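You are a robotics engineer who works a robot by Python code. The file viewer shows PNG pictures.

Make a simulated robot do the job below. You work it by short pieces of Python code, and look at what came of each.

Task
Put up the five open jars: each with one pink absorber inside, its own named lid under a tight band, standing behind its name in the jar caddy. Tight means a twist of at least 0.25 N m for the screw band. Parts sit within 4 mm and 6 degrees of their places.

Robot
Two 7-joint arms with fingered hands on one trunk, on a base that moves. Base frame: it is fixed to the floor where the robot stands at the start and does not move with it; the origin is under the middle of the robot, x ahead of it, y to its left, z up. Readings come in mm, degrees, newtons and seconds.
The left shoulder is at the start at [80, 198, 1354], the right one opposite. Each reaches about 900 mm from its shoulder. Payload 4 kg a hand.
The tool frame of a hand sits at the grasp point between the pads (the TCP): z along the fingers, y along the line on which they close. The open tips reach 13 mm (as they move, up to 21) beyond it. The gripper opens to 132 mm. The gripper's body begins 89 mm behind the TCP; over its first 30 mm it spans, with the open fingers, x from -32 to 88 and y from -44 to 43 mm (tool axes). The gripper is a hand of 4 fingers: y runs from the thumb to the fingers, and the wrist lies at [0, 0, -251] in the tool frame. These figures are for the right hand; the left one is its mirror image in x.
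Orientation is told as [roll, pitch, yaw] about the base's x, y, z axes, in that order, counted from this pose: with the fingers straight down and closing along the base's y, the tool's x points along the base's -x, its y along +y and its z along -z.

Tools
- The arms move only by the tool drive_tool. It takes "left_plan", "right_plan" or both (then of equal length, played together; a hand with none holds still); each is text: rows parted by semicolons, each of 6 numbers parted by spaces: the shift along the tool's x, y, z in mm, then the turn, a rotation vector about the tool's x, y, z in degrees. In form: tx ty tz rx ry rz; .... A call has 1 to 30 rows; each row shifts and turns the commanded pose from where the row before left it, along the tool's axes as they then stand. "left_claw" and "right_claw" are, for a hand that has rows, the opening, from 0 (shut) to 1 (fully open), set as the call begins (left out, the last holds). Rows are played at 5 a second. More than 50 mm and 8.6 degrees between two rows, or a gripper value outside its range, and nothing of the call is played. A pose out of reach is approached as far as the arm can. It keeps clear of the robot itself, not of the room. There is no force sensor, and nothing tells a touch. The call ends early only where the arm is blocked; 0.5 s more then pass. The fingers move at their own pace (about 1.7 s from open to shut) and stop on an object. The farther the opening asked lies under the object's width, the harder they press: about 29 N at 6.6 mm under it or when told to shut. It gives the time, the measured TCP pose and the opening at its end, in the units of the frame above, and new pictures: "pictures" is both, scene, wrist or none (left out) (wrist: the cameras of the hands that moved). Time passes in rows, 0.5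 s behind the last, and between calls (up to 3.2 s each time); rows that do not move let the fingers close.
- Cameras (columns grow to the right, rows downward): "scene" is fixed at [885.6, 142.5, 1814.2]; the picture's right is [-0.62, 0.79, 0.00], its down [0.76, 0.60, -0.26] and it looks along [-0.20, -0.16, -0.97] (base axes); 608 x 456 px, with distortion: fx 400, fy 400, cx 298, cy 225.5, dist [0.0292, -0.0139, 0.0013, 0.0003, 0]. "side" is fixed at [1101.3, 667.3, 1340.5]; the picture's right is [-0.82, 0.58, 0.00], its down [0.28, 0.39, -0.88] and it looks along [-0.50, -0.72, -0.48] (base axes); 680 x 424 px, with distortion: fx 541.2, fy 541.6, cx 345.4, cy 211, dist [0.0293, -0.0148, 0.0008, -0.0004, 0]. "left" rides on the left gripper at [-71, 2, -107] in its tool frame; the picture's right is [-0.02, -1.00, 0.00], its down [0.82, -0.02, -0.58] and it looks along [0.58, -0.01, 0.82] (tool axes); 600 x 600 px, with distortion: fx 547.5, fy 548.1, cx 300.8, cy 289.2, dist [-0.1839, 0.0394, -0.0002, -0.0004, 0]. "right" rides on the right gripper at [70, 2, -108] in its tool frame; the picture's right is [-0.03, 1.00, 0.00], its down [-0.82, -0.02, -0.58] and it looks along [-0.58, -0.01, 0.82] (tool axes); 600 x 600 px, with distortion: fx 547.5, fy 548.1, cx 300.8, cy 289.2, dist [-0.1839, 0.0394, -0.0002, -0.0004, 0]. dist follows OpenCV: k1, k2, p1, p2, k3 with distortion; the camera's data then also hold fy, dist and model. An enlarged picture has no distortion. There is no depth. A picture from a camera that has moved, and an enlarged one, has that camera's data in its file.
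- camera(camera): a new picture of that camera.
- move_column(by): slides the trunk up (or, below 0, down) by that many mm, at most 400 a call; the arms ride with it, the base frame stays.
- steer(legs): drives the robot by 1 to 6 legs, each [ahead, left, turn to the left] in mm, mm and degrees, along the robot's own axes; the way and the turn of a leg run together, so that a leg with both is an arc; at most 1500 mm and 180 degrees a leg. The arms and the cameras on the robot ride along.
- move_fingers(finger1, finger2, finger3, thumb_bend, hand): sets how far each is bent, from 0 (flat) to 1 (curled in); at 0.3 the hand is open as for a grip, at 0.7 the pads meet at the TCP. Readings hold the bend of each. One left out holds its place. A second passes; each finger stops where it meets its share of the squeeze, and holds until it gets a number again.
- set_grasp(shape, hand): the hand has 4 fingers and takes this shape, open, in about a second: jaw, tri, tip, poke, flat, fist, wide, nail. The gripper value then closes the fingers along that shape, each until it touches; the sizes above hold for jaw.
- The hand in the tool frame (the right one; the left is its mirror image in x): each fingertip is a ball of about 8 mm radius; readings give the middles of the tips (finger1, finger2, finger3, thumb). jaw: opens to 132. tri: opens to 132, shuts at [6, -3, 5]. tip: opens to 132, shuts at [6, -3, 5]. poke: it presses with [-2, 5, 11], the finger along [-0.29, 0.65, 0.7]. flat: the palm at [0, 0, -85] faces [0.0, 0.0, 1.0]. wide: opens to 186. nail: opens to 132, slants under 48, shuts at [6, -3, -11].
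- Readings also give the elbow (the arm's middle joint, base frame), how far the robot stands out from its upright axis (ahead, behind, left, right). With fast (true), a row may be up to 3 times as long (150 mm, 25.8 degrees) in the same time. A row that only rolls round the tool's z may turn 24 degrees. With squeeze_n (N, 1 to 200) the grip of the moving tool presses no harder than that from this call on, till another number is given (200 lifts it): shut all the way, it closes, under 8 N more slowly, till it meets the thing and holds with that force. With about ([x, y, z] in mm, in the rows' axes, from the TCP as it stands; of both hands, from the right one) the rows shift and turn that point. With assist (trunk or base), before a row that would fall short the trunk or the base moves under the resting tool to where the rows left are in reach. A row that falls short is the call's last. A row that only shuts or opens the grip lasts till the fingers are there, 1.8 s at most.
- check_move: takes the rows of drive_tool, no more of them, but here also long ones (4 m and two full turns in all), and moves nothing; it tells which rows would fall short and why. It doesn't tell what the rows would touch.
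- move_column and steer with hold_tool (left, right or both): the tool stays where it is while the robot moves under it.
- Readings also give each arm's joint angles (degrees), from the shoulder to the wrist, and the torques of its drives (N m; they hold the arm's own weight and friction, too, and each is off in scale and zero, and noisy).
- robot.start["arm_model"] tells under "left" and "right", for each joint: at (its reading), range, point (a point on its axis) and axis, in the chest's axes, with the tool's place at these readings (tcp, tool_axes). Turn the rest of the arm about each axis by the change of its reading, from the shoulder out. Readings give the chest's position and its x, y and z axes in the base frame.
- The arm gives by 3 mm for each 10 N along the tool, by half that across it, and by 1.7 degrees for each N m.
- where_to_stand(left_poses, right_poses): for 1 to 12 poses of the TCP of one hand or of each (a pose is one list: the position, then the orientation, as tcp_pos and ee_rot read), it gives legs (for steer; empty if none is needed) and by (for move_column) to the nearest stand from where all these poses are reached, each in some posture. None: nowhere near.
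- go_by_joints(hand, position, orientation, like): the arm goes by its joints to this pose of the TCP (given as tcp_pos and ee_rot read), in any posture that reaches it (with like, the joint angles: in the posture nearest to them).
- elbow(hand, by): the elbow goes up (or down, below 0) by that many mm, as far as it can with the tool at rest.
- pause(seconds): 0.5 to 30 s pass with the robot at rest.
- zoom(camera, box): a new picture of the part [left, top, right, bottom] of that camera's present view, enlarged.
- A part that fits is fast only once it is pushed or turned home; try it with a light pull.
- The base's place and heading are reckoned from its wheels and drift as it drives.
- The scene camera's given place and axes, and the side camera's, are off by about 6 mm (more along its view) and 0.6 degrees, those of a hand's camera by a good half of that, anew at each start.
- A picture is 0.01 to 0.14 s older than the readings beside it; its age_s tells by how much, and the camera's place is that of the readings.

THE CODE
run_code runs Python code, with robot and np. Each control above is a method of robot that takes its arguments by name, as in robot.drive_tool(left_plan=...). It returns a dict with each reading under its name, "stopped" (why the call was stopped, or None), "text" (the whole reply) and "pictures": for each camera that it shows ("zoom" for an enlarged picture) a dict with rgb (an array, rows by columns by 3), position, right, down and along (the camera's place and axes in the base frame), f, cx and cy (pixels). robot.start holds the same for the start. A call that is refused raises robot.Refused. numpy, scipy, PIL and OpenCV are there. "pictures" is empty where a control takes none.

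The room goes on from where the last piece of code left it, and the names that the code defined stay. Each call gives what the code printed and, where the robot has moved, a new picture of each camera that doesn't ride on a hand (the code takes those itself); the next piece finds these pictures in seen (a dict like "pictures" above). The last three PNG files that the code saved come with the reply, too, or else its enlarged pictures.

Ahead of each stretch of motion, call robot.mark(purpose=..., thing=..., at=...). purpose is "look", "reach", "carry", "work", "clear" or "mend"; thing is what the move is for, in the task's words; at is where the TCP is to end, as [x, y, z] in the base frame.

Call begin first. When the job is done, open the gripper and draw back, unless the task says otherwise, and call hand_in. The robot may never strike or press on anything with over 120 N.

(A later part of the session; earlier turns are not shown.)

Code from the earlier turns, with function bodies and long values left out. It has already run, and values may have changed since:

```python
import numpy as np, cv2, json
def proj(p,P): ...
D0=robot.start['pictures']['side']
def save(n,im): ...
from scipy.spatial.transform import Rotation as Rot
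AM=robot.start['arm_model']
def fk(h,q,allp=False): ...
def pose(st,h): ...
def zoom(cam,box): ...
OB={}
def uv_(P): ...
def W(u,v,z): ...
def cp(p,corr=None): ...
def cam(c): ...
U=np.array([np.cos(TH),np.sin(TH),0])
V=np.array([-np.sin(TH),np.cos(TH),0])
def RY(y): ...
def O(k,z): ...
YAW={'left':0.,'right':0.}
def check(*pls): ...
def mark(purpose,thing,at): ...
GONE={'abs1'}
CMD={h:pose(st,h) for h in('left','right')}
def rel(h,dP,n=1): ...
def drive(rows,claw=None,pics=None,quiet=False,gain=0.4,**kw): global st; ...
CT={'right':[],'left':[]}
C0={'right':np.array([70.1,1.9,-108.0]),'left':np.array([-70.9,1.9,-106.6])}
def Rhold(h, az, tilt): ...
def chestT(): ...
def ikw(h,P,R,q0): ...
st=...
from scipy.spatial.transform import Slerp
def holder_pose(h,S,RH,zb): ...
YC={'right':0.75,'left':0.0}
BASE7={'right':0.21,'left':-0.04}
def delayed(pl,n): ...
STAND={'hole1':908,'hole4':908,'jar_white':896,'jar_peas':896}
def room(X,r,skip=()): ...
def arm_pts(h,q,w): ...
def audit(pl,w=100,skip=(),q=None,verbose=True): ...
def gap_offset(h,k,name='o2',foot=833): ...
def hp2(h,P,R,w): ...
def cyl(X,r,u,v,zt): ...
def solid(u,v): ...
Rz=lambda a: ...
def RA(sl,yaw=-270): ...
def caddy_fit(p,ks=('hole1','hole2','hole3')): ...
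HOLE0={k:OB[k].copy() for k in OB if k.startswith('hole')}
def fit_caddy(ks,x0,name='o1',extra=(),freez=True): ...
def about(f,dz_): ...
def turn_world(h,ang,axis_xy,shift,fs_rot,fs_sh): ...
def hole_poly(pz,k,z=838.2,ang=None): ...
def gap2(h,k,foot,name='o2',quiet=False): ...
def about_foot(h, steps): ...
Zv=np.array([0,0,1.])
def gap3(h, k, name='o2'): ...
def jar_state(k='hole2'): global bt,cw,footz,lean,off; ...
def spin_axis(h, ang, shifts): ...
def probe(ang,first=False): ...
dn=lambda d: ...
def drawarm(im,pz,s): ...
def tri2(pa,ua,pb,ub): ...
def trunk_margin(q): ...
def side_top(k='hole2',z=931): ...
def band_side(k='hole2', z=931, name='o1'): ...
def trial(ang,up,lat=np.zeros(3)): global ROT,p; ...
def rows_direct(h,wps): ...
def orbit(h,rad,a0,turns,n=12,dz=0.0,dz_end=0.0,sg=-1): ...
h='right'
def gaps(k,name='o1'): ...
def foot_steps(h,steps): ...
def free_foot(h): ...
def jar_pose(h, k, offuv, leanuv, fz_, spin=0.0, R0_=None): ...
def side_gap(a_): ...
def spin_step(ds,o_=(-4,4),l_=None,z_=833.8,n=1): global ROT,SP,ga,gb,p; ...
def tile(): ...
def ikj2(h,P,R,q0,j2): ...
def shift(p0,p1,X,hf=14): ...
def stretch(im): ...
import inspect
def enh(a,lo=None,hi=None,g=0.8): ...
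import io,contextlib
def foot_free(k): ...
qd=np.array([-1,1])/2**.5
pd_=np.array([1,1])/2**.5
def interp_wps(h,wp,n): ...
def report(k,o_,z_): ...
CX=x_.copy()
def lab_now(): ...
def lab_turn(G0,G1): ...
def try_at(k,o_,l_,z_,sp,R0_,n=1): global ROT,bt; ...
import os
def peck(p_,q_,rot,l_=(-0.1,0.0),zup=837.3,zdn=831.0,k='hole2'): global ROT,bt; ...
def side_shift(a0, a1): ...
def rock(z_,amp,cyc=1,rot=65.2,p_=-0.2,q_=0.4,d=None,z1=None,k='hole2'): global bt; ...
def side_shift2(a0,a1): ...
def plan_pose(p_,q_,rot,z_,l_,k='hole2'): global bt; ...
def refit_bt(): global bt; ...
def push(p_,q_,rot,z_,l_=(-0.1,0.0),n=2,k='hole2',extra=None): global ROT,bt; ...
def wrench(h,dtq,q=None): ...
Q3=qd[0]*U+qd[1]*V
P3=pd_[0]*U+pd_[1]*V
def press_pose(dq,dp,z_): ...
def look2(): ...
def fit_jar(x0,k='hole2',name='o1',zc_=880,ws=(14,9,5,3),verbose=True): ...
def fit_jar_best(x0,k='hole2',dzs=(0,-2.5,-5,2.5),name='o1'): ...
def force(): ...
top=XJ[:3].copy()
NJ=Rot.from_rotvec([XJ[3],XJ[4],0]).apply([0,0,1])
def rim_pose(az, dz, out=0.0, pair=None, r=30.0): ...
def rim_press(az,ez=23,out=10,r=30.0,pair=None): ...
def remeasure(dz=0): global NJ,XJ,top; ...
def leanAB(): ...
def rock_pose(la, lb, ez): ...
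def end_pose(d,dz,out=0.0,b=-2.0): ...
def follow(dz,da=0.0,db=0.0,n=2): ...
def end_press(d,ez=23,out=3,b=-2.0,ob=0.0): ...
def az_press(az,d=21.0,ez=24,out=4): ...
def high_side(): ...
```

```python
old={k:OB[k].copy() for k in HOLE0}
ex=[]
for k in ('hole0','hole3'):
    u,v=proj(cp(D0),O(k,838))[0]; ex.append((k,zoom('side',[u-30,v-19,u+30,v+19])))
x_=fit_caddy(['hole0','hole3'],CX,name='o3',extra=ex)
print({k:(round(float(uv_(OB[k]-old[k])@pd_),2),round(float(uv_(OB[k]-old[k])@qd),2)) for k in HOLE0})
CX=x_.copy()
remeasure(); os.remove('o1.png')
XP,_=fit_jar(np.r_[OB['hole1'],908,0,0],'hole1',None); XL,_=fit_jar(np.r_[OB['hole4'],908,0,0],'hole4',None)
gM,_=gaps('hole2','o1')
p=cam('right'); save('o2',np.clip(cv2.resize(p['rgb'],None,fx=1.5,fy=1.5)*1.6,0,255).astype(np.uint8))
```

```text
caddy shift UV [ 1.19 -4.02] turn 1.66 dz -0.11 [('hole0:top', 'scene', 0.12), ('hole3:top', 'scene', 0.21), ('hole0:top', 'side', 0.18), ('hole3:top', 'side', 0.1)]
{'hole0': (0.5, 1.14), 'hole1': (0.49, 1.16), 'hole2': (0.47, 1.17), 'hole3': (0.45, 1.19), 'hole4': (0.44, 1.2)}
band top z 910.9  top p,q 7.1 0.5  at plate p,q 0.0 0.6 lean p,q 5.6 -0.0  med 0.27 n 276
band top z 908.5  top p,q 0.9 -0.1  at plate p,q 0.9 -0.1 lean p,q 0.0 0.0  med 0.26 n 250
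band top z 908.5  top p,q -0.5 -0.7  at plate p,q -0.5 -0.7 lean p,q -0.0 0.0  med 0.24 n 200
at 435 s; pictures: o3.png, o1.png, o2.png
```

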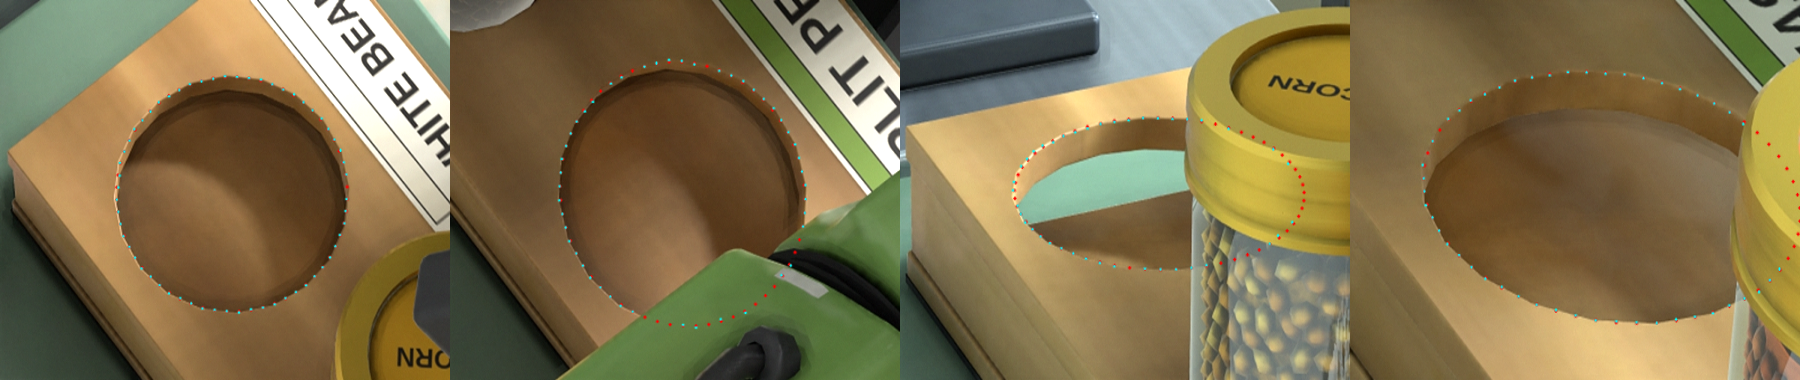

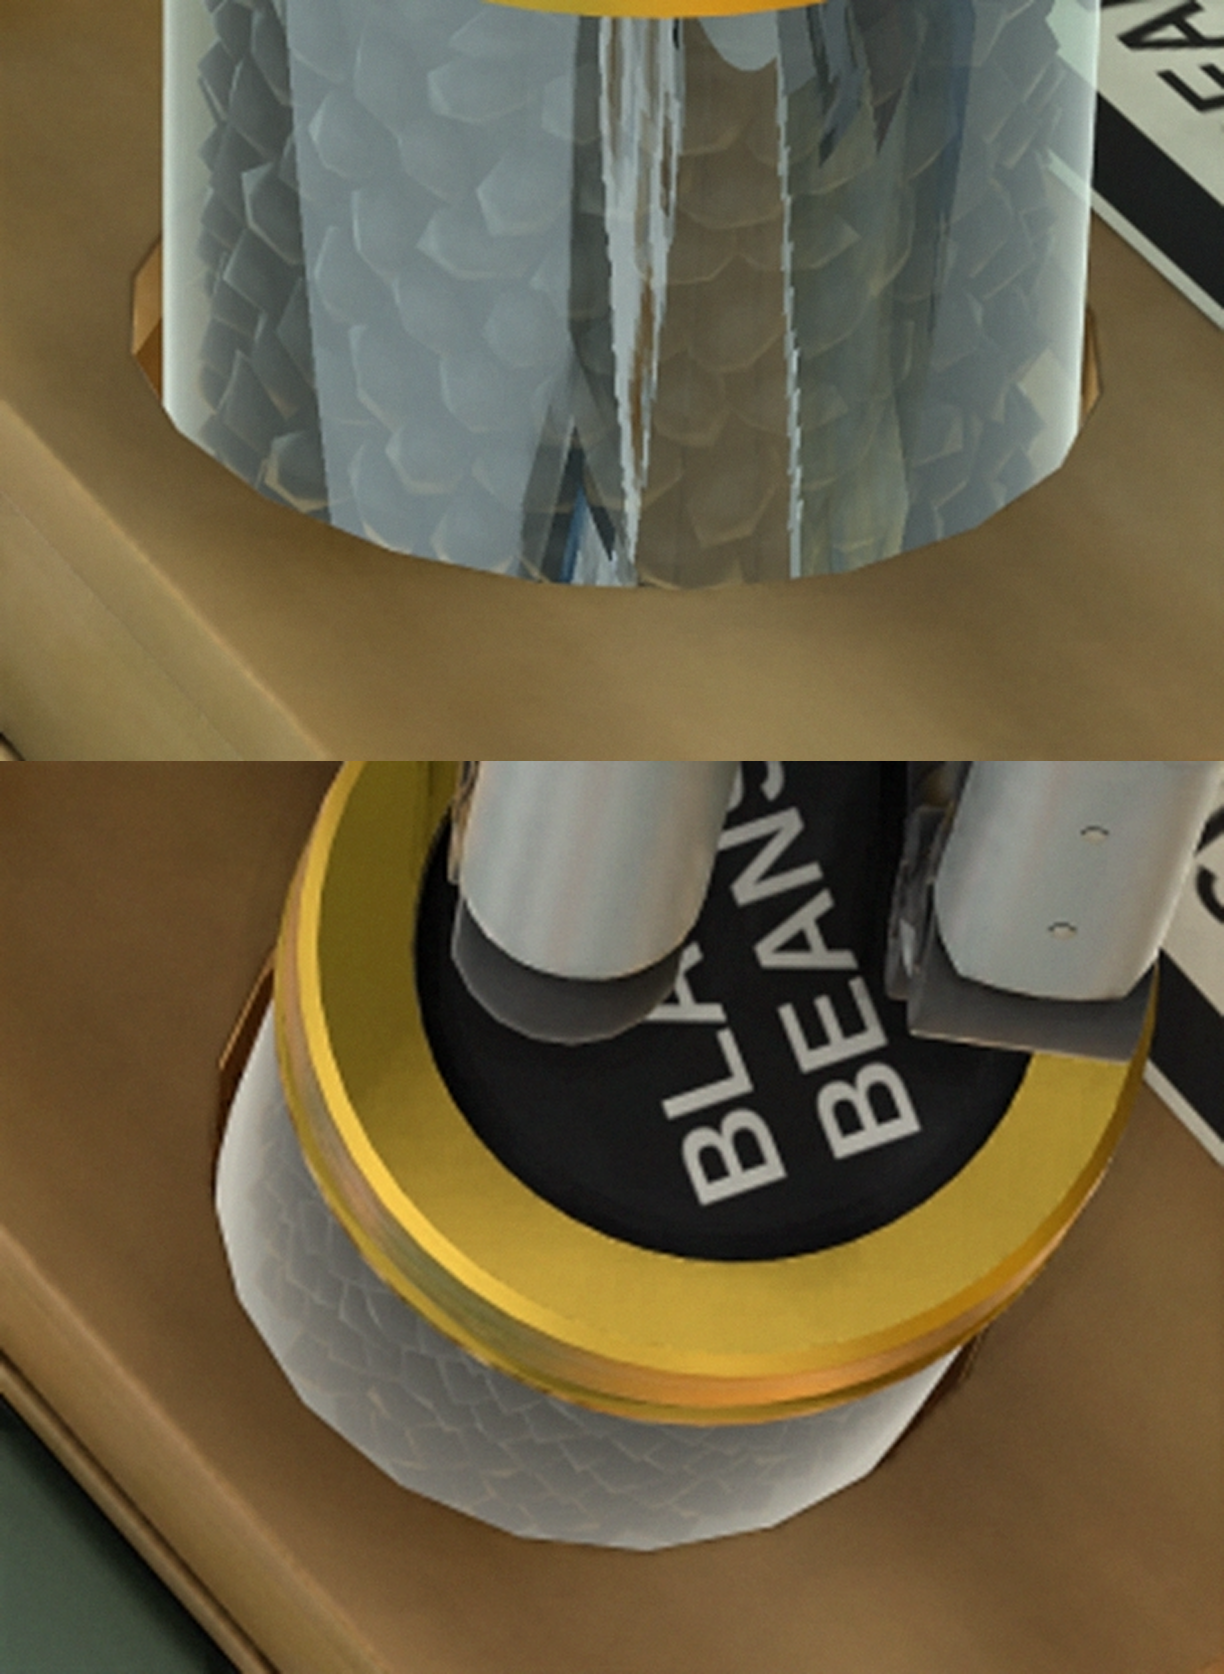

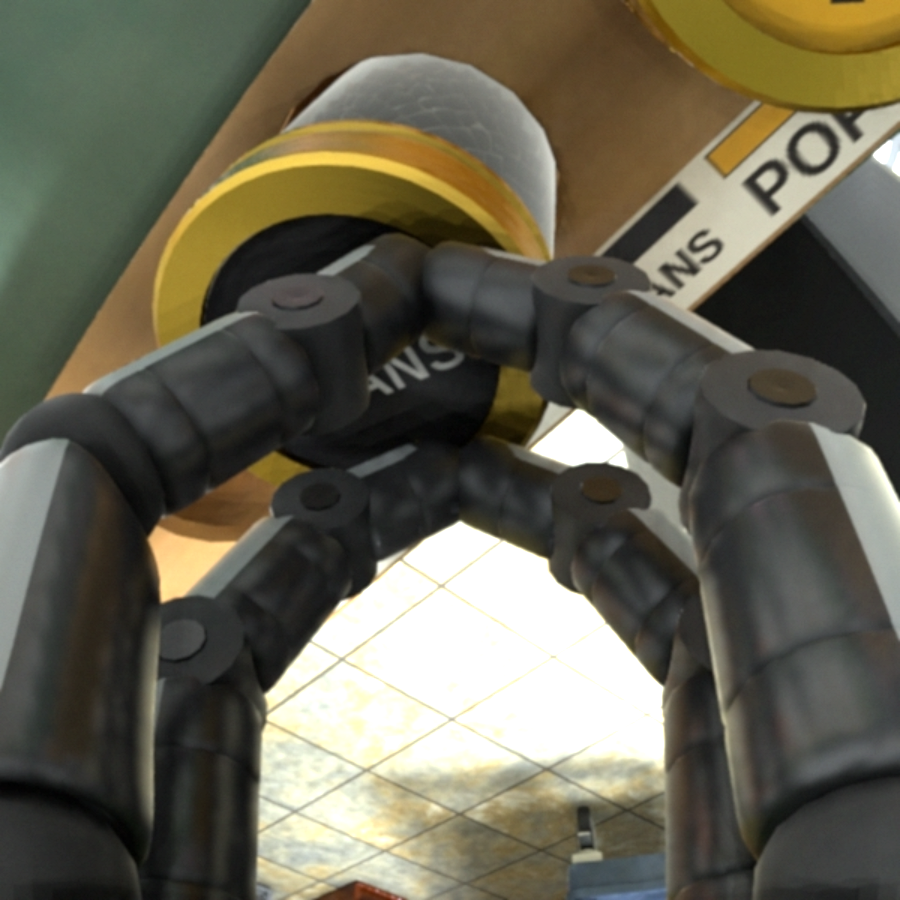

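```python
def slant_pose(az,tilt,yaw,d=12.0,depth=0.0,out=0.0):
    e=np.cos(np.radians(az))*U+np.sin(np.radians(az))*V
    R_=Rot.from_rotvec(np.cross(Zv,-e)*np.radians(tilt)).as_matrix()@RY(yaw)
    # inner tips (5 mm behind the middle along e) lie at d from the band's centre
    c=top+d*e; c[2]+=-d*(e@NJ)/NJ[2]+8.0-1.0
    ey=R_[:,1]*np.sign(R_[:,1]@e)
    return (c+5*ey-5*R_[:,2]+depth*R_[:,2]+out*ey,R_)
print(AM['right']['range'],st['right_joint angles'],YAW)
for az in (205,215,225):
    for tilt in (22,28,35):
        wp=slant_pose(az,tilt,az-90); pl=dict(h=h,wps=interp_wps(h,(wp[0]+[0,0,8],wp[1]),6),yaw=az-90)
        qs=audit(pl,verbose=False); print(az,tilt,qs[-1].round(0),trunk_margin(qs[-1]),check(pl)[:150])
```

```text
[[-107.0, 107.0], [-66.0, 124.0], [-26.0, 95.0], [2.0, 147.0], [-164.0, 164.0], [-164.0, 164.0], [-172.0, 172.0]] [-53.1, -56.4, 68.4, 95.8, 130.6, 135.1, -40.9] {'left': 0, 'right': 134}
205 22 [-46. -47.  93.  52. 115. 164. -49.] 98 every row is in reach
205 28 [-45. -43.  95.  42. 117. 164. -51.] 96 right hand would fall short: row 6 (row 6: joint 3, 6 at its end (1 is at the shoulder); short by 2.0 mm and 3.0 degrees; the last pose is in reach wi
205 35 [-43. -34.  95.  27. 119. 164. -52.] 95 right hand would fall short: row 5, 6 (row 5: joint 3, 6 at its end (1 is at the shoulder); short by 3.0 mm and 4.0 degrees; the last pose is in reach
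215 22 [-49. -47.  95.  49. 112. 164. -58.] 100 every row is in reach
215 28 [-48. -42.  95.  41. 113. 164. -59.] 99 right hand would fall short: row 6 (row 6: joint 3, 6 at its end (1 is at the shoulder); short by 2.0 mm and 5.0 degrees; the last pose is in reach wi
215 35 [-47. -29.  95.  20. 114. 164. -60.] 98 right hand would fall short: row 5, 6 (row 5: joint 3, 6 at its end (1 is at the shoulder); short by 2.0 mm and 5.0 degrees; the last pose is in reach
225 22 [-51. -47.  95.  48. 108. 164. -67.] 101 every row is in reach
225 28 [-51. -42.  95.  40. 109. 164. -67.] 101 right hand would fall short: row 6 (row 6: joint 3, 6 at its end (1 is at the shoulder); short by 3.0 mm and 5.0 degrees; the last pose is in reach wi
225 35 [-50. -24.  95.  13. 109. 164. -68.] 101 right hand would fall short: row 5, 6 (row 5: joint 3, 6 at its end (1 is at the shoulder); short by 3.0 mm and 5.0 degrees; the last pose is in reach
at 435 s; pictures: scene, side
```

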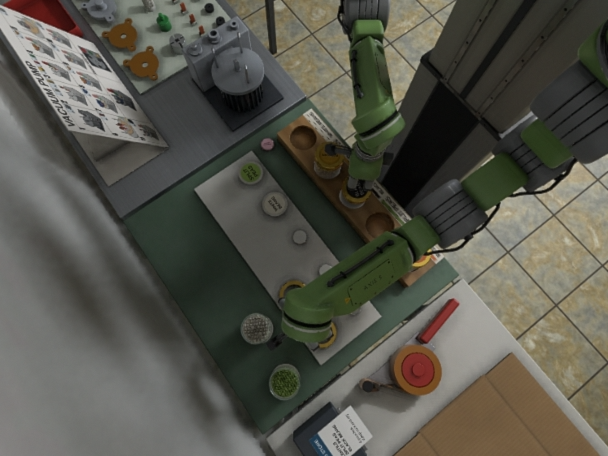

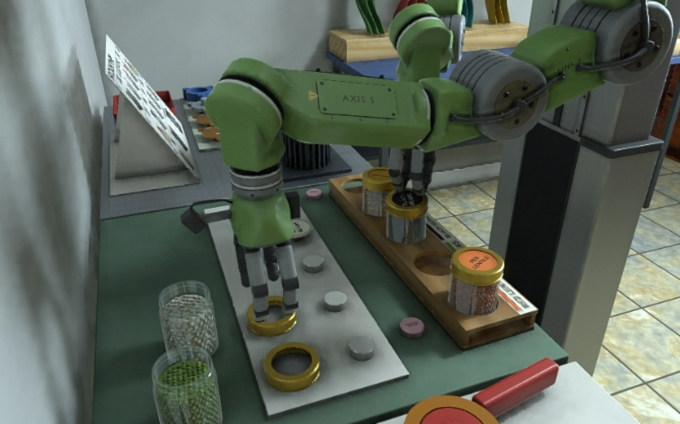

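```python
def slant_press(az,tilt,ez=30,out=8,d=14.0):
    yaw=az-90; yaw-=180*round((yaw-YAW[h])/180)
    at=lambda dep,o_=0.0: slant_pose(az,tilt,yaw,d,dep,o_)
    Pc,Rc=CMD[h]; Pm,Rm=pose(st,h); a=at(-7); wps=[]
    if np.linalg.norm(Pm-Pc)>6: wps+=[(Pc+(Pm-Pc)*0.6,Rc)]
    wps.append((Pm-7*Rm[:,2],Rc)); P0=wps[-1][0]; ang=np.degrees(Rot.from_matrix(Rc.T@a[1]).magnitude())
    n=max(1,int(np.ceil(np.linalg.norm(a[0]-P0)/24)),int(np.ceil(ang/8.0))); sl=Slerp([0,1],Rot.from_matrix([Rc,a[1]]))
    wps+=[(P0+(a[0]-P0)*(i+1)/n+np.array([0,0,2.0]),sl((i+1)/n).as_matrix()) for i in range(n)]
    wps+=[at(dz,o_*out) for dz,o_ in ((-4,0),(2,0),(9,0),(0.65*ez,0.3),(0.86*ez,0.7),(ez,1))]
    pl=dict(h=h,wps=wps,yaw=yaw); qs=audit(pl,verbose=False); c_=check(pl); print(qs[-1].round(0),c_[:120]); assert min(trunk_margin(q) for q in qs)>5 and 'short' not in c_
    mark('work','push the black bean jar upright in its hole',at(0)[0])
    with contextlib.redirect_stdout(io.StringIO()): drive({h:rows_direct(h,wps)},gain=0,quiet=True)
    YAW[h]=yaw; print('stopped:',st['stopped']); force(); print('   tips',np.round(st[h+'_fingertips']).tolist()); remeasure(); print('   lean %.1f deg, high side at azimuth %.0f'%high_side())
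slant_press(215,19,ez=29,out=8)
```

```text
[-50. -49.  83.  64. 120. 154. -49.] every row is in reach
stopped: None
give 19.3 (64 N) lateral p,q 9.8 -2.3 | F p,q,z -8 11 -53 M [ 0.5 -1.  -0.1] hand tilt [-0.2 -1.4 -0.2] | TCP z 920.1 dtq [ -4.1 -13.3 -27.5  -9.3   1.1   0.4   0.1]
   tips [[18.0, 5.0, 5.0], [-18.0, 7.0, 4.0], [-17.0, -2.0, 2.0], [20.0, -3.0, 2.0]]
band top z 903.3  top p,q 1.9 -0.7  at plate p,q -1.9 1.0 lean p,q 3.4 -1.5  med 0.75 n 173
   lean 3.7 deg, high side at azimuth 201
at 438 s; pictures: scene, side, o1.png
```

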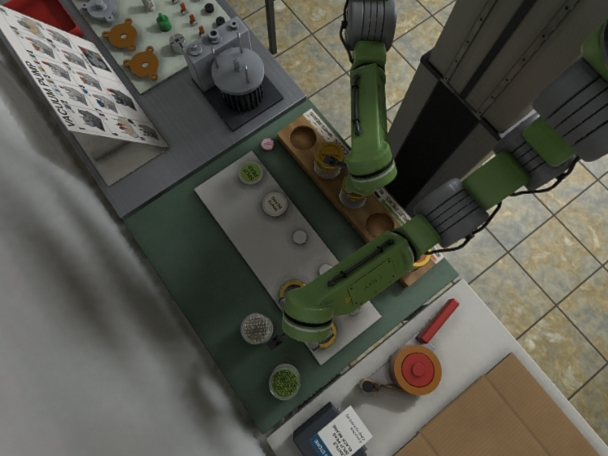

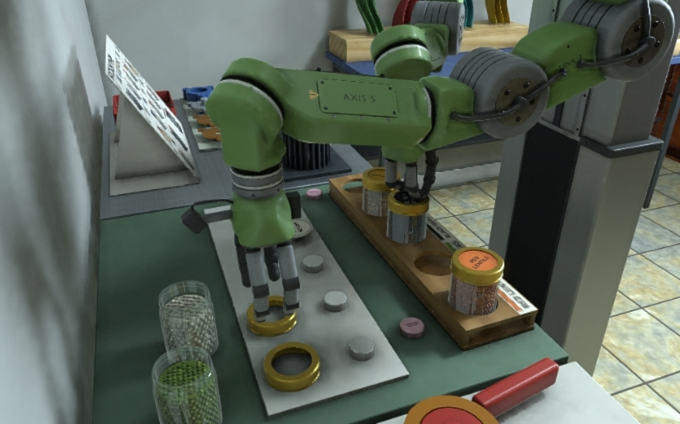

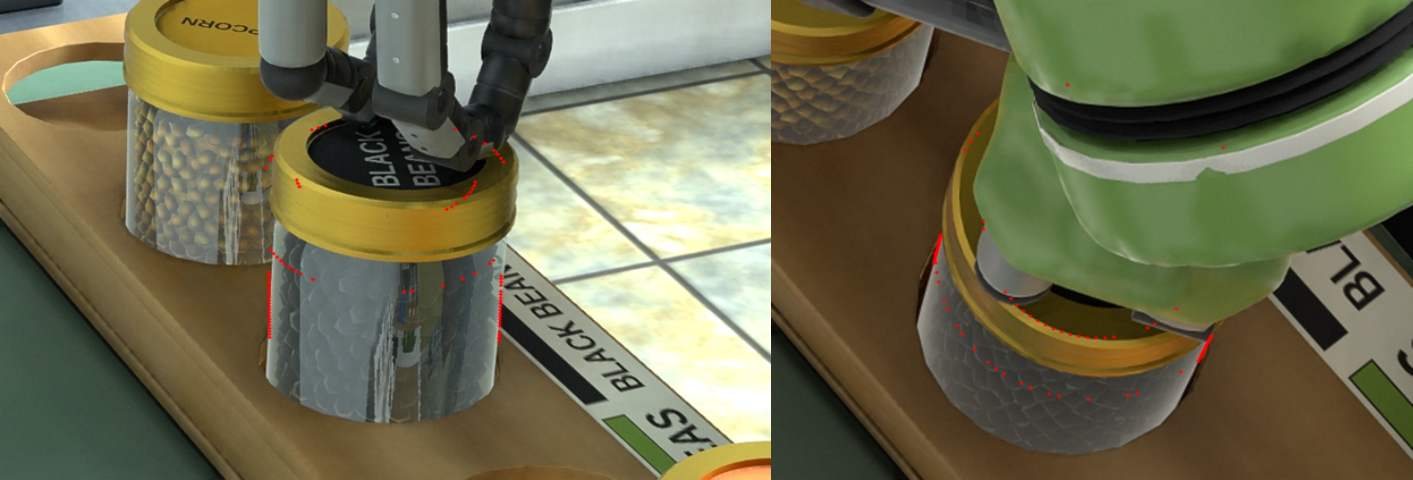

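```python
def fit_jar_search(k='hole2',ps=(-4,-1,2),qs=(0,2),zs=(909,911)):
    best=None
    for p_ in ps:
        for q_ in qs:
            for z_ in zs:
                o=p_*P3+q_*Q3; n=(o+np.array([0,0,72.]))/72; rv=np.cross(Zv,n)
                x,m=fit_jar(np.r_[OB[k]+o[:2],z_,rv[0],rv[1]],k,None,verbose=False)
                if best is None or m<best[1]: best=(x,m)
                if m<0.3: break
            if m<0.3: break
        if m<0.3: break
    return fit_jar(best[0],k,'o1',ws=(5,3))[0]
XJ=fit_jar_search(); top=XJ[:3].copy(); NJ=Rot.from_rotvec([XJ[3],XJ[4],0]).apply([0,0,1]); print(high_side())
```

```text
band top z 909.2  top p,q -2.8 0.6  at plate p,q -0.3 0.5 lean p,q -2.0 0.0  med 0.26 n 241
(2.0208633689677655, 44.233954662512375)
at 438 s; pictures: o1.png
```

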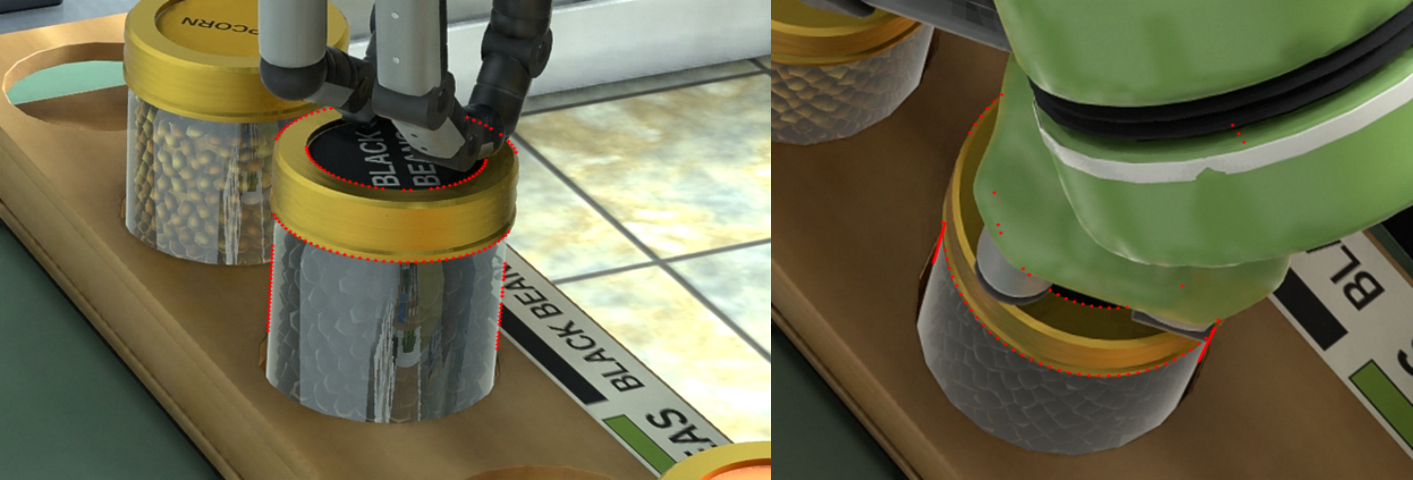

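```python
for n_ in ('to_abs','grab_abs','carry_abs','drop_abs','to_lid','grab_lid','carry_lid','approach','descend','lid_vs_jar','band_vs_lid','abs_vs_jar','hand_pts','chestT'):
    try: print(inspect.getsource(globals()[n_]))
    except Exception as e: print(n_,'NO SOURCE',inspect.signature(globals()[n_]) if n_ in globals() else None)
print({k:np.round(uv_(OB[k])).tolist() for k in OB},GONE)
```

```text
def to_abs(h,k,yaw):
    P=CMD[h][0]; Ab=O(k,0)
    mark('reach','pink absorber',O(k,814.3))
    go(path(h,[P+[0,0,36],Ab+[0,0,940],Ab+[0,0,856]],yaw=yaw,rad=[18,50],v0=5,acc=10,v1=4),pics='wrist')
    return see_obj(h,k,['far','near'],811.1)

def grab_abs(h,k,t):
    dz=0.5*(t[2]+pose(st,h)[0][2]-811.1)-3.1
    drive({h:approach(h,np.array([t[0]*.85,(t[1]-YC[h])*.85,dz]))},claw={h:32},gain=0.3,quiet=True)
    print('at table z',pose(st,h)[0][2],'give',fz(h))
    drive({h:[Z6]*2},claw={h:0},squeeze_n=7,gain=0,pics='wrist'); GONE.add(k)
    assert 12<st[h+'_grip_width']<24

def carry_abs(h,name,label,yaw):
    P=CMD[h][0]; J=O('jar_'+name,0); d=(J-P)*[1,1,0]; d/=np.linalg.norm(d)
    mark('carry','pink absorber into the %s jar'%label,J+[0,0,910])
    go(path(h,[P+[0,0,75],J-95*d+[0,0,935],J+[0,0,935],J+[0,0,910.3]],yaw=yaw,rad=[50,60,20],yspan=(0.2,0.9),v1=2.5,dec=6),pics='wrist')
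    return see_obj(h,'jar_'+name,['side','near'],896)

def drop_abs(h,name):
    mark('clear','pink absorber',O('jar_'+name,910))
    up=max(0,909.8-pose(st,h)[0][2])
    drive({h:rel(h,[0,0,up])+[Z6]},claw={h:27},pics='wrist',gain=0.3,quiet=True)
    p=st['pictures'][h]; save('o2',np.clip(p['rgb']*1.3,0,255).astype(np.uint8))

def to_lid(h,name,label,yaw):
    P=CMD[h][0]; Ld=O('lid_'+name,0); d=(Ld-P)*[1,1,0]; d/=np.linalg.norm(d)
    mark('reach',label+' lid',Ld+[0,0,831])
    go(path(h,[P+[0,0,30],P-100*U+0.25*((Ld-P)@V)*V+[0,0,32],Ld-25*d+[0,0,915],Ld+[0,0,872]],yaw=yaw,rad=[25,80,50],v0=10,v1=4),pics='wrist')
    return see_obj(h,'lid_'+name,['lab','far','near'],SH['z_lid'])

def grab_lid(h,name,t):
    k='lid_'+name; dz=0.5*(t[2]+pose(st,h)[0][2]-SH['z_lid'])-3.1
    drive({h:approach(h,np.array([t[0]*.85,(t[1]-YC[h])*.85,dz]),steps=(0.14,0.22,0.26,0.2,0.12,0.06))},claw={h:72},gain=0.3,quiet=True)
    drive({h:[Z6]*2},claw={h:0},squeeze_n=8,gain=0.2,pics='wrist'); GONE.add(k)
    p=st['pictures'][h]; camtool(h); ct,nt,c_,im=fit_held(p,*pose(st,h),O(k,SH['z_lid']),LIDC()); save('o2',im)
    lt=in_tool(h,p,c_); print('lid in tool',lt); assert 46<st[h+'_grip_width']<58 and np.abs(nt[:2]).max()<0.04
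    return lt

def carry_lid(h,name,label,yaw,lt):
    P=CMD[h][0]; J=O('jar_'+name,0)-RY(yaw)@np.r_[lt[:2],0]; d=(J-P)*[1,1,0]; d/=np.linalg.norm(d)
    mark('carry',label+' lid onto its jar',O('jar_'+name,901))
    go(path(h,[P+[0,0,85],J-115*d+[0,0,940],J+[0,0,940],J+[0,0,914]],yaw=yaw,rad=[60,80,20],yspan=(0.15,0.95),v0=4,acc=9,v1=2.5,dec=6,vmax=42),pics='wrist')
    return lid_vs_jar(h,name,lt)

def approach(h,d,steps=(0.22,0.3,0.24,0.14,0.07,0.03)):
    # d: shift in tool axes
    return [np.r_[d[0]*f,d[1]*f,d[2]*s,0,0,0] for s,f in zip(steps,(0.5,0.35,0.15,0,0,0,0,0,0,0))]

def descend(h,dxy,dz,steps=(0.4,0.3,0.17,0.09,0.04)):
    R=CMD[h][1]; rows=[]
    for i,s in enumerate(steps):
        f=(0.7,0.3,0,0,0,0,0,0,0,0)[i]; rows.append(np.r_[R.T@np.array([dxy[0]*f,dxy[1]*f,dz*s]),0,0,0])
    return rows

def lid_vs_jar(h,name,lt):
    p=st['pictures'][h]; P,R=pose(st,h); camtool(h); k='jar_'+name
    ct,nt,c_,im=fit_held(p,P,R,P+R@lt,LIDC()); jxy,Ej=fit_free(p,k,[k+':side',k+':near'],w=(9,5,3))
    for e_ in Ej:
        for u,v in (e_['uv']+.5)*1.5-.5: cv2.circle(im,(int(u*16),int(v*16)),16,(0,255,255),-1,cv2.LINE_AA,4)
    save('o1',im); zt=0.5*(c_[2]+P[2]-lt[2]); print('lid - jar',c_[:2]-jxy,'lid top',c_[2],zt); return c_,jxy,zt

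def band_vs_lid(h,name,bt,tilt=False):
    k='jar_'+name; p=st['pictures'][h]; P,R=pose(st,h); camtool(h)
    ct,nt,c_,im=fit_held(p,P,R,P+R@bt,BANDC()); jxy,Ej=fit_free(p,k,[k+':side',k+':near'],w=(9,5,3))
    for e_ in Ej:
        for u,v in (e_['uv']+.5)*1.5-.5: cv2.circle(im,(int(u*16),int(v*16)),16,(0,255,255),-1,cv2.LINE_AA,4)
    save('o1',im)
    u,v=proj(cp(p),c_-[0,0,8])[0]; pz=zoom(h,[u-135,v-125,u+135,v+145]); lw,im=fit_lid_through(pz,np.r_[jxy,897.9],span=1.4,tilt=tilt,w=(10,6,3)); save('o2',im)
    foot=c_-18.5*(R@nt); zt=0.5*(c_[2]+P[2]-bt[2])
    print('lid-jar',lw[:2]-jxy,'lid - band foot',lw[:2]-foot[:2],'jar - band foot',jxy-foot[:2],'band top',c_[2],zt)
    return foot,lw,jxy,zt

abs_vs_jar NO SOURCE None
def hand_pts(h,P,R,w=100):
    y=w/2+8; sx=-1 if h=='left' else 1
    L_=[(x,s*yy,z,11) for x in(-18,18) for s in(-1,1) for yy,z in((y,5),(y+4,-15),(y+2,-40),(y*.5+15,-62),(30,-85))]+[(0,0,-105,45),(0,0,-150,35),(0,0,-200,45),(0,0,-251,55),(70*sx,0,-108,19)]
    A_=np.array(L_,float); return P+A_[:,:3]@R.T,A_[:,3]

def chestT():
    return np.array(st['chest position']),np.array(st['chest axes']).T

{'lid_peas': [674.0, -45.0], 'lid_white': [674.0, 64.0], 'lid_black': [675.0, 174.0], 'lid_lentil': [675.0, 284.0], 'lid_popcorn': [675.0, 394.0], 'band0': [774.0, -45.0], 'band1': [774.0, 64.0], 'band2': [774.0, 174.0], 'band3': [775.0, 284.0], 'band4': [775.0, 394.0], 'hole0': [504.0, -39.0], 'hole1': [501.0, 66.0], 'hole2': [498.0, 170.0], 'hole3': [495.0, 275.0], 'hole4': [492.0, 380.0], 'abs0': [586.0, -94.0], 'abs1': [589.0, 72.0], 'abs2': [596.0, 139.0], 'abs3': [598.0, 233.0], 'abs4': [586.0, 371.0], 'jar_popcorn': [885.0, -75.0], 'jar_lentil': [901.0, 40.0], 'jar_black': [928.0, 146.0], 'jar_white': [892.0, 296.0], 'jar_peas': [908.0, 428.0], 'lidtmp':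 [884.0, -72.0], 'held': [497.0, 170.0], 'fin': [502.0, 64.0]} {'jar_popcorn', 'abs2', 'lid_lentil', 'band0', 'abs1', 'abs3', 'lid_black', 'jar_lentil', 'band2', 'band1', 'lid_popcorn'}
at 438 s; pictures: none, as the robot has not moved
```

```python
STAND['hole2']=909.5
S=W(733,115,0); RH=Rhold('right',75,8); axh=RH[:,2]*[1,1,0]; axh/=np.linalg.norm(axh)
like=np.array([30,-25,63,37,124,-128,29.]); HP=holder_pose('right',S,RH,900)
def show_q(hh,P,R,q0,w=100,skip=()):
    q,err,pts=ikw(hh,P,R,q0); r=room(*arm_pts(hh,q,w),skip)
    print('TCP',uv_(P).round(0),round(P[2]),'q',q.round(0),'err %.1f'%err,'trunk',trunk_margin(q),'elbow',pts[3].round(0),'wrist',pts[5].round(0),{k:round(v) for k,v in r.items() if v<70}); return q
qH=show_q('right',HP,RH,like)
q_=qH
for d_,dz in ((60,4),(120,25),(170,75),(210,120)): q_=show_q('right',HP-d_*axh+[0,0,dz],RH,q_)
qW=q_; PW=HP-210*axh+[0,0,120]
for az,u_,v_,z_ in ((60,700,-200,1090),(45,720,-240,1100),(30,740,-250,1110)): q_=show_q('right',W(u_,v_,z_),Rhold('right',az,8),q_)
print('start options')
q0=np.array(st['right_joint angles'])
for u_,v_,z_,yaw,tilt in ((620,40,1010,90,0),(640,0,1030,60,0),(680,-40,1040,60,-25),(700,-60,1050,60,-45)):
    R_=Rot.from_rotvec(V*np.radians(tilt)).as_matrix()@RY(yaw); qs_=show_q('right',W(u_,v_,z_),R_,q0)
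    worst={}; zmin=2000; dev=0
    c,A=chestT()
    for f_ in np.linspace(0,1,25):
        q=qs_+(qW-qs_)*f_; X,r=arm_pts('right',q,100); T=A@fk('right',q)[0]+c; zmin=min(zmin,(X[:,2]-r).min()); dev=max(dev,np.linalg.norm(T-(W(u_,v_,z_)*(1-f_)+PW*f_)))
        for k,d in room(X,r).items(): worst[k]=min(worst.get(k,999),round(d))
        worst['trunk']=min(worst.get('trunk',999),trunk_margin(q))
    print('    flip: lowest',round(zmin),'dev',round(dev),{k:v for k,v in worst.items() if v<80})
```

```text
TCP [732. 112.] 933 q [  17.  -24.   58.   38.  117. -109.   17.] err 0.0 trunk 47 elbow [ 402.  -46. 1098.] wrist [ 668. -128.  968.] {'pump': 20}
TCP [717.  54.] 937 q [  28.  -23.   60.   35.  121. -123.   22.] err 0.0 trunk 51 elbow [ 405.  -59. 1103.] wrist [ 652. -186.  972.] {'pump': -26}
TCP [701.  -4.] 958 q [  37.  -22.   65.   31.  128. -138.   32.] err 0.0 trunk 50 elbow [ 411.  -76. 1117.] wrist [ 637. -244.  993.] {'pump': -41}
TCP [688. -52.] 1008 q [  44.  -24.   79.   21.  140. -155.   47.] err 0.0 trunk 41 elbow [ 416.  -93. 1151.] wrist [ 624. -292. 1043.] {'pump': -14}
TCP [678. -91.] 1053 q [  49.  -22.   95.    2.  146. -164.   52.] err 6.7 trunk 41 elbow [ 422. -112. 1201.] wrist [ 610. -327. 1089.] {'pump': 29}
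TCP [ 700. -200.] 1090 q [  60.   -7.   86.    2.  148. -162.   58.] err 0.0 trunk 66 elbow [ 426. -160. 1208.] wrist [ 576. -416. 1125.] {'pump': 63, 'sign': 50}
TCP [ 720. -240.] 1100 q [  64.  -14.   87.   14.  132. -137.   45.] err 0.0 trunk 40 elbow [ 408. -146. 1192.] wrist [ 544. -416. 1135.] {'sign': 49}
TCP [ 740. -250.] 1110 q [  63.  -30.   94.   26.  120. -114.   37.] err 0.0 trunk -4 elbow [ 387. -103. 1183.] wrist [ 524. -374. 1145.] {'sign': 52}
start options
TCP [620.  40.] 1010 q [-14. -57.  93.  79. 115. 153. -50.] err 0.0 trunk 45 elbow [ 337.  -33. 1166.] wrist [ 620.   40. 1261.] {}
    flip: lowest 975 dev 371 {'wall': 75, 'pump': 29, 'sign': 17, 'trunk': -9}
TCP [640.  -0.] 1030 q [ -6. -53.  95.  76. 106. 164. -38.] err 0.0 trunk 24 elbow [ 355.  -30. 1170.] wrist [ 640.   -0. 1281.] {}
    flip: lowest 993 dev 376 {'pump': 29, 'sign': 10, 'trunk': -9}
TCP [680. -40.] 1040 q [  3. -51.  69. 108. 136. 126. -17.] err 0.0 trunk 2 elbow [ 307.  -28. 1116.] wrist [ 574.  -40. 1268.] {}
    flip: lowest 997 dev 349 {'pump': 29, 'sign': 18, 'trunk': -13}
TCP [700. -60.] 1050 q [ 10. -59.  57. 119. 162.  88.  -5.] err 0.0 trunk -18 elbow [ 241.  -11. 1115.] wrist [ 522.  -60. 1228.] {}
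    flip: lowest 994 dev 298 {'pump': 29, 'sign': 29, 'trunk': -25}
at 438 s; pictures: none, as the robot has not moved
```

```python
S=W(765,215,0); HP=holder_pose('right',S,RH,900); c,A=chestT()
qH=show_q('right',HP,RH,like); q_=qH
for d_,dz,az in ((60,4,75),(130,25,72),(220,80,60)): q_=show_q('right',HP-d_*axh+[0,0,dz],Rhold('right',az,8),q_)
ends=[]
for az,u_,v_,z_ in ((35,740,-200,1100),(20,760,-230,1110),(5,780,-250,1120)):
    q_=show_q('right',W(u_,v_,z_),Rhold('right',az,8),q_); ends.append((W(u_,v_,z_),Rhold('right',az,8),q_))
def flip_eval(qs_,qe):
    worst={}; zmin=2000; dev=0; T0=A@fk('right',qs_)[0]+c; T1=A@fk('right',qe)[0]+c; d=(T1-T0)/np.linalg.norm(T1-T0); tz=2000
    for f_ in np.linspace(0,1,21):
        q=qs_+(qe-qs_)*f_; X,r=arm_pts('right',q,100); T=A@fk('right',q)[0]+c; zmin=min(zmin,(X[:,2]-r).min()); tz=min(tz,T[2])
        s_=np.clip((T-T0)@d,0,np.linalg.norm(T1-T0)); dev=max(dev,np.linalg.norm(T-T0-s_*d))
        for k,dd in room(X,r).items(): worst[k]=min(worst.get(k,999),round(dd))
        worst['trunk']=min(worst.get('trunk',999),trunk_margin(q))
    return round(zmin),round(dev),round(tz),{k:v for k,v in worst.items() if v<70}
print('starts')
for u_,v_,z_,yaw,tu,tv in ((640,0,1020,90,10,0),(680,-40,1030,60,20,10),(700,-80,1050,45,25,20),(720,-120,1070,30,30,30)):
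    R_=Rot.from_rotvec(-V*np.radians(tu)-U*np.radians(tv)).as_matrix()@RY(yaw); qs_=show_q('right',W(u_,v_,z_),R_,q0)
    for e_ in ends: print('     ',flip_eval(qs_,e_[2]))
```

```text
TCP [764. 212.] 933 q [ -0. -19.  55.  36. 112. -87.   9.] err 0.0 trunk 46 elbow [ 421.  -30. 1097.] wrist [700. -28. 968.] {}
TCP [749. 154.] 937 q [ 10. -23.  58.  37. 114. -99.  13.] err 0.0 trunk 45 elbow [ 408.  -40. 1100.] wrist [684. -86. 972.] {'pump': 63}
TCP [731.  87.] 958 q [  22.  -30.   64.   41.  118. -111.   21.] err 0.0 trunk 33 elbow [ 388.  -45. 1107.] wrist [ 654. -150.  993.] {'pump': -6}
TCP [707.  -0.] 1013 q [  39.  -44.   75.   51.  122. -120.   32.] err 0.0 trunk -5 elbow [ 350.  -31. 1126.] wrist [ 583. -216. 1048.] {'pump': -10}
TCP [ 740. -200.] 1100 q [  59.  -33.   81.   47.  121. -116.   43.] err 0.0 trunk -3 elbow [ 379.  -79. 1144.] wrist [ 536. -343. 1135.] {'sign': 42}
TCP [ 760. -230.] 1110 q [ 59. -41.  82.  56. 109. -95.  38.] err 0.0 trunk -20 elbow [ 364.  -54. 1141.] wrist [ 526. -315. 1145.] {'sign': 48}
TCP [ 780. -250.] 1120 q [ 53. -49.  83.  65.  95. -71.  35.] err 0.0 trunk -30 elbow [ 347.  -27. 1142.] wrist [ 532. -272. 1155.] {'sign': 57}
starts
TCP [640.  -0.] 1020 q [ -7. -57.  84.  94. 123. 142. -49.] err 0.0 trunk 27 elbow [ 316.  -34. 1146.] wrist [ 596.   -0. 1267.] {}
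      (987, 220, 1020, {'pump': 54, 'sign': 42, 'trunk': -17})
      (988, 187, 1020, {'pump': 43, 'sign': 48, 'trunk': -20})
      (989, 160, 1020, {'pump': 34, 'sign': 57, 'trunk': -30})
TCP [680. -40.] 1030 q [ -7. -49.  73. 100. 119. 132. -16.] err 0.0 trunk 29 elbow [ 323.  -34. 1122.] wrist [ 595.    3. 1262.] {}
      (992, 224, 1030, {'sign': 41, 'trunk': -9})
      (992, 191, 1030, {'sign': 48, 'trunk': -20})
      (992, 163, 1030, {'pump': 66, 'sign': 57, 'trunk': -30})
TCP [700. -80.] 1050 q [ -7. -47.  70. 102. 113. 126.  -1.] err 0.0 trunk 29 elbow [ 328.  -33. 1116.] wrist [ 596.    3. 1263.] {}
      (1003, 227, 1050, {'sign': 42, 'trunk': -6})
      (1003, 194, 1050, {'sign': 48, 'trunk': -20})
      (1003, 168, 1050, {'sign': 57, 'trunk': -30})
TCP [ 720. -120.] 1070 q [ -7. -44.  67. 102. 109. 116.  16.] err 0.0 trunk 27 elbow [ 332.  -32. 1109.] wrist [ 600.   -0. 1256.] {}
      (1014, 226, 1070, {'sign': 42, 'trunk': -3})
      (1014, 194, 1070, {'sign': 48, 'trunk': -20})
      (1014, 167, 1070, {'sign': 57, 'trunk': -30})
at 438 s; pictures: none, as the robot has not moved
```

```python
import inspect
print(st['text'])
print('CMD',CMD['right'][0],CMD['left'][0]); print(YAW, BASE7, GONE, STAND)
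for k in OB: print(k,uv_(OB[k]).round(1),OB[k].round(1))
print(C0,YC,CT.keys())
for hh in ('left','right'): print(hh,AM[hh]['range'])
```

```text
clock: 437.9
left_tcp_pos: [852.0, 138.5, 910.2]
left_ee_rot: [0.0, 0.2, -14.5]
left_grip_width: 59.3
left_shape: jaw
left_bend: [0.52, 0.52, 0.52, 0.52]
left_fingertips: [[-18.5, 37.4, 4.8], [18.1, 38.1, 4.6], [18.4, -38.1, 4.6], [-18.1, -38.7, 5.4]]
left_joint angles: [-2.5, -8.0, 65.6, 42.2, 43.3, -124.2, 135.5]
left_joint torques: [0.29, 11.41, 13.08, 6.23, 0.04, -0.16, 0.03]
left_elbow: [555.0, 227.5, 1141.4]
right_tcp_pos: [508.3, 36.2, 920.1]
right_ee_rot: [17.8, 0.7, 110.4]
right_grip_width: 1.2
right_shape: jaw
right_bend: [0.72, 0.71, 0.73, 0.71]
right_fingertips: [[17.9, 4.9, 4.6], [-17.9, 6.8, 3.9], [-17.4, -2.2, 2.5], [20.0, -3.0, 1.8]]
right_joint angles: [-50.5, -49.9, 86.5, 61.9, 118.0, 155.6, -49.2]
right_joint torques: [-4.37, -9.4, -13.5, -6.37, 1.02, 0.68, 0.17]
right_elbow: [331.4, -115.7, 1148.3]
right joints allow a turn about the tool's z of: [220.0, -130.0]
trunk travel left (down, up): [-778.0, 62.0]
robot x, y, heading: [300.8, 93.7, -14.2]
stands out: [620.0, 275.0, 275.0, 382.0]
chest position: [302.8, 94.8, 1371.2]
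chest axes: [[0.9698, -0.2439, -0.0014], [0.2439, 0.9698, -0.0005], [0.0015, 0.0002, 1.0]]
CMD [498.73  33.17 900.84] [851.58 138.12 914.92]
{'left': 0, 'right': 125} {'right': 0.21, 'left': -0.04} {'jar_popcorn', 'abs2', 'lid_lentil', 'band0', 'abs1', 'abs3', 'lid_black', 'jar_lentil', 'band2', 'band1', 'lid_popcorn'} {'hole1': 908, 'hole4': 908, 'jar_white': 896, 'jar_peas': 896, 'hole2': 909.5}
lid_peas [674.3 -45.2] [ 641.8 -211.7]
lid_white [674.5  64.5] [ 669.3 -105.5]
lid_black [674.6 174.2] [696.7   0.7]
lid_lentil [674.7 284. ] [724.2 107. ]
lid_popcorn [674.8 393.8] [751.6 213.3]
band0 [774.1 -45.2] [ 738.4 -236.5]
band1 [774.2  64.5] [ 765.9 -130.4]
band2 [774.4 174.2] [793.4 -24.2]
band3 [774.6 283.9] [820.9  82.1]
band4 [774.7 393.7] [848.4 188.3]
hole0 [503.9 -38.8] [ 478.4 -163.1]
hole1 [500.8  65.9] [501.5 -60.9]
hole2 [498.  170.5] [524.8  41.1]
hole3 [495.  275.4] [548.  143.4]
hole4 [492.1 380. ] [571.2 245.4]
abs0 [586.2 -93.8] [ 544.4 -236.8]
abs1 [588.9  72.2] [588.3 -76.7]
abs2 [596.  138.9] [611.9 -13.9]
abs3 [597.9 232.5] [637.   76.3]
abs4 [585.8 371.3] [659.8 213.7]
jar_popcorn [885.3 -75. ] [ 838.7 -293.1]
jar_lentil [901.1  40.2] [ 882.7 -185.4]
jar_black [928.4 146.2] [935.5 -89.6]
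jar_white [891.7 296. ] [937.3  64.6]
jar_peas [907.9 427.9] [985.8 188.4]
lidtmp [883.7 -72.1] [ 837.9 -289.9]
held [496.7 169.7] [523.3  40.6]
fin [502.   64.4] [502.2 -62.6]
{'right': array([  70.1,    1.9, -108. ]), 'left': array([ -70.9,    1.9, -106.6])} {'right': 0.75, 'left': 0.0} dict_keys(['right', 'left'])
left [[-107.0, 107.0], [-66.0, 124.0], [-26.0, 95.0], [2.0, 147.0], [-164.0, 164.0], [-164.0, 164.0], [-172.0, 172.0]]
right [[-107.0, 107.0], [-66.0, 124.0], [-26.0, 95.0], [2.0, 147.0], [-164.0, 164.0], [-164.0, 164.0], [-172.0, 172.0]]
at 438 s; pictures: none, as the robot has not moved
```

```python
h='right'
P,R=CMD[h]; Pm=pose(st,h)[0]; e=(Pm-P); print(R.T@e)
tgt=Pm-22*R[:,2]+[0,0,6]
mark('clear','black bean jar',tgt)
rows=rel(h,e*0.35)+rel(h,e*0.4)+rel(h,e*0.25-4*R[:,2])+rel(h,-10*R[:,2]+[0,0,2.5])+rel(h,-8*R[:,2]+[0,0,3.5])
drive({h:rows},gain=0.4,pics='wrist')
x=fit_jar_search('hole2')
save('o2',np.clip(cv2.resize(st['pictures'][h]['rgb'],None,fx=1.5,fy=1.5)*1.4,0,255).astype(np.uint8))
```

```text
[  0.53  -3.21 -21.48]
right meas-cmd [-2.31 -2.12 -2.1 ] [-0.41 -0.05 -0.18]
right uvz [487.43 163.12 944.8 ] rpy [ 19.1    0.4  124.82] w 0.0 q [-49.7, -51.3, 94.9, 56.1, 110.7, 164.1, -57.5] 
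   tq [-0.82, 5.23, 15.62, 2.73, 0.03, 0.17, 0.24] tips [[18.3, 3.8, 3.7], [-17.9, 4.7, 4.4], [-18.3, -2.6, 3.9], [18.9, -5.8, 4.5]]
clock 439.4 stopped None chest z 1369.1
band top z 909.4  top p,q -2.5 0.4  at plate p,q -0.3 0.5 lean p,q -1.8 -0.1  med 0.28 n 254
at 439 s; pictures: scene, side, o1.png, o2.png
```

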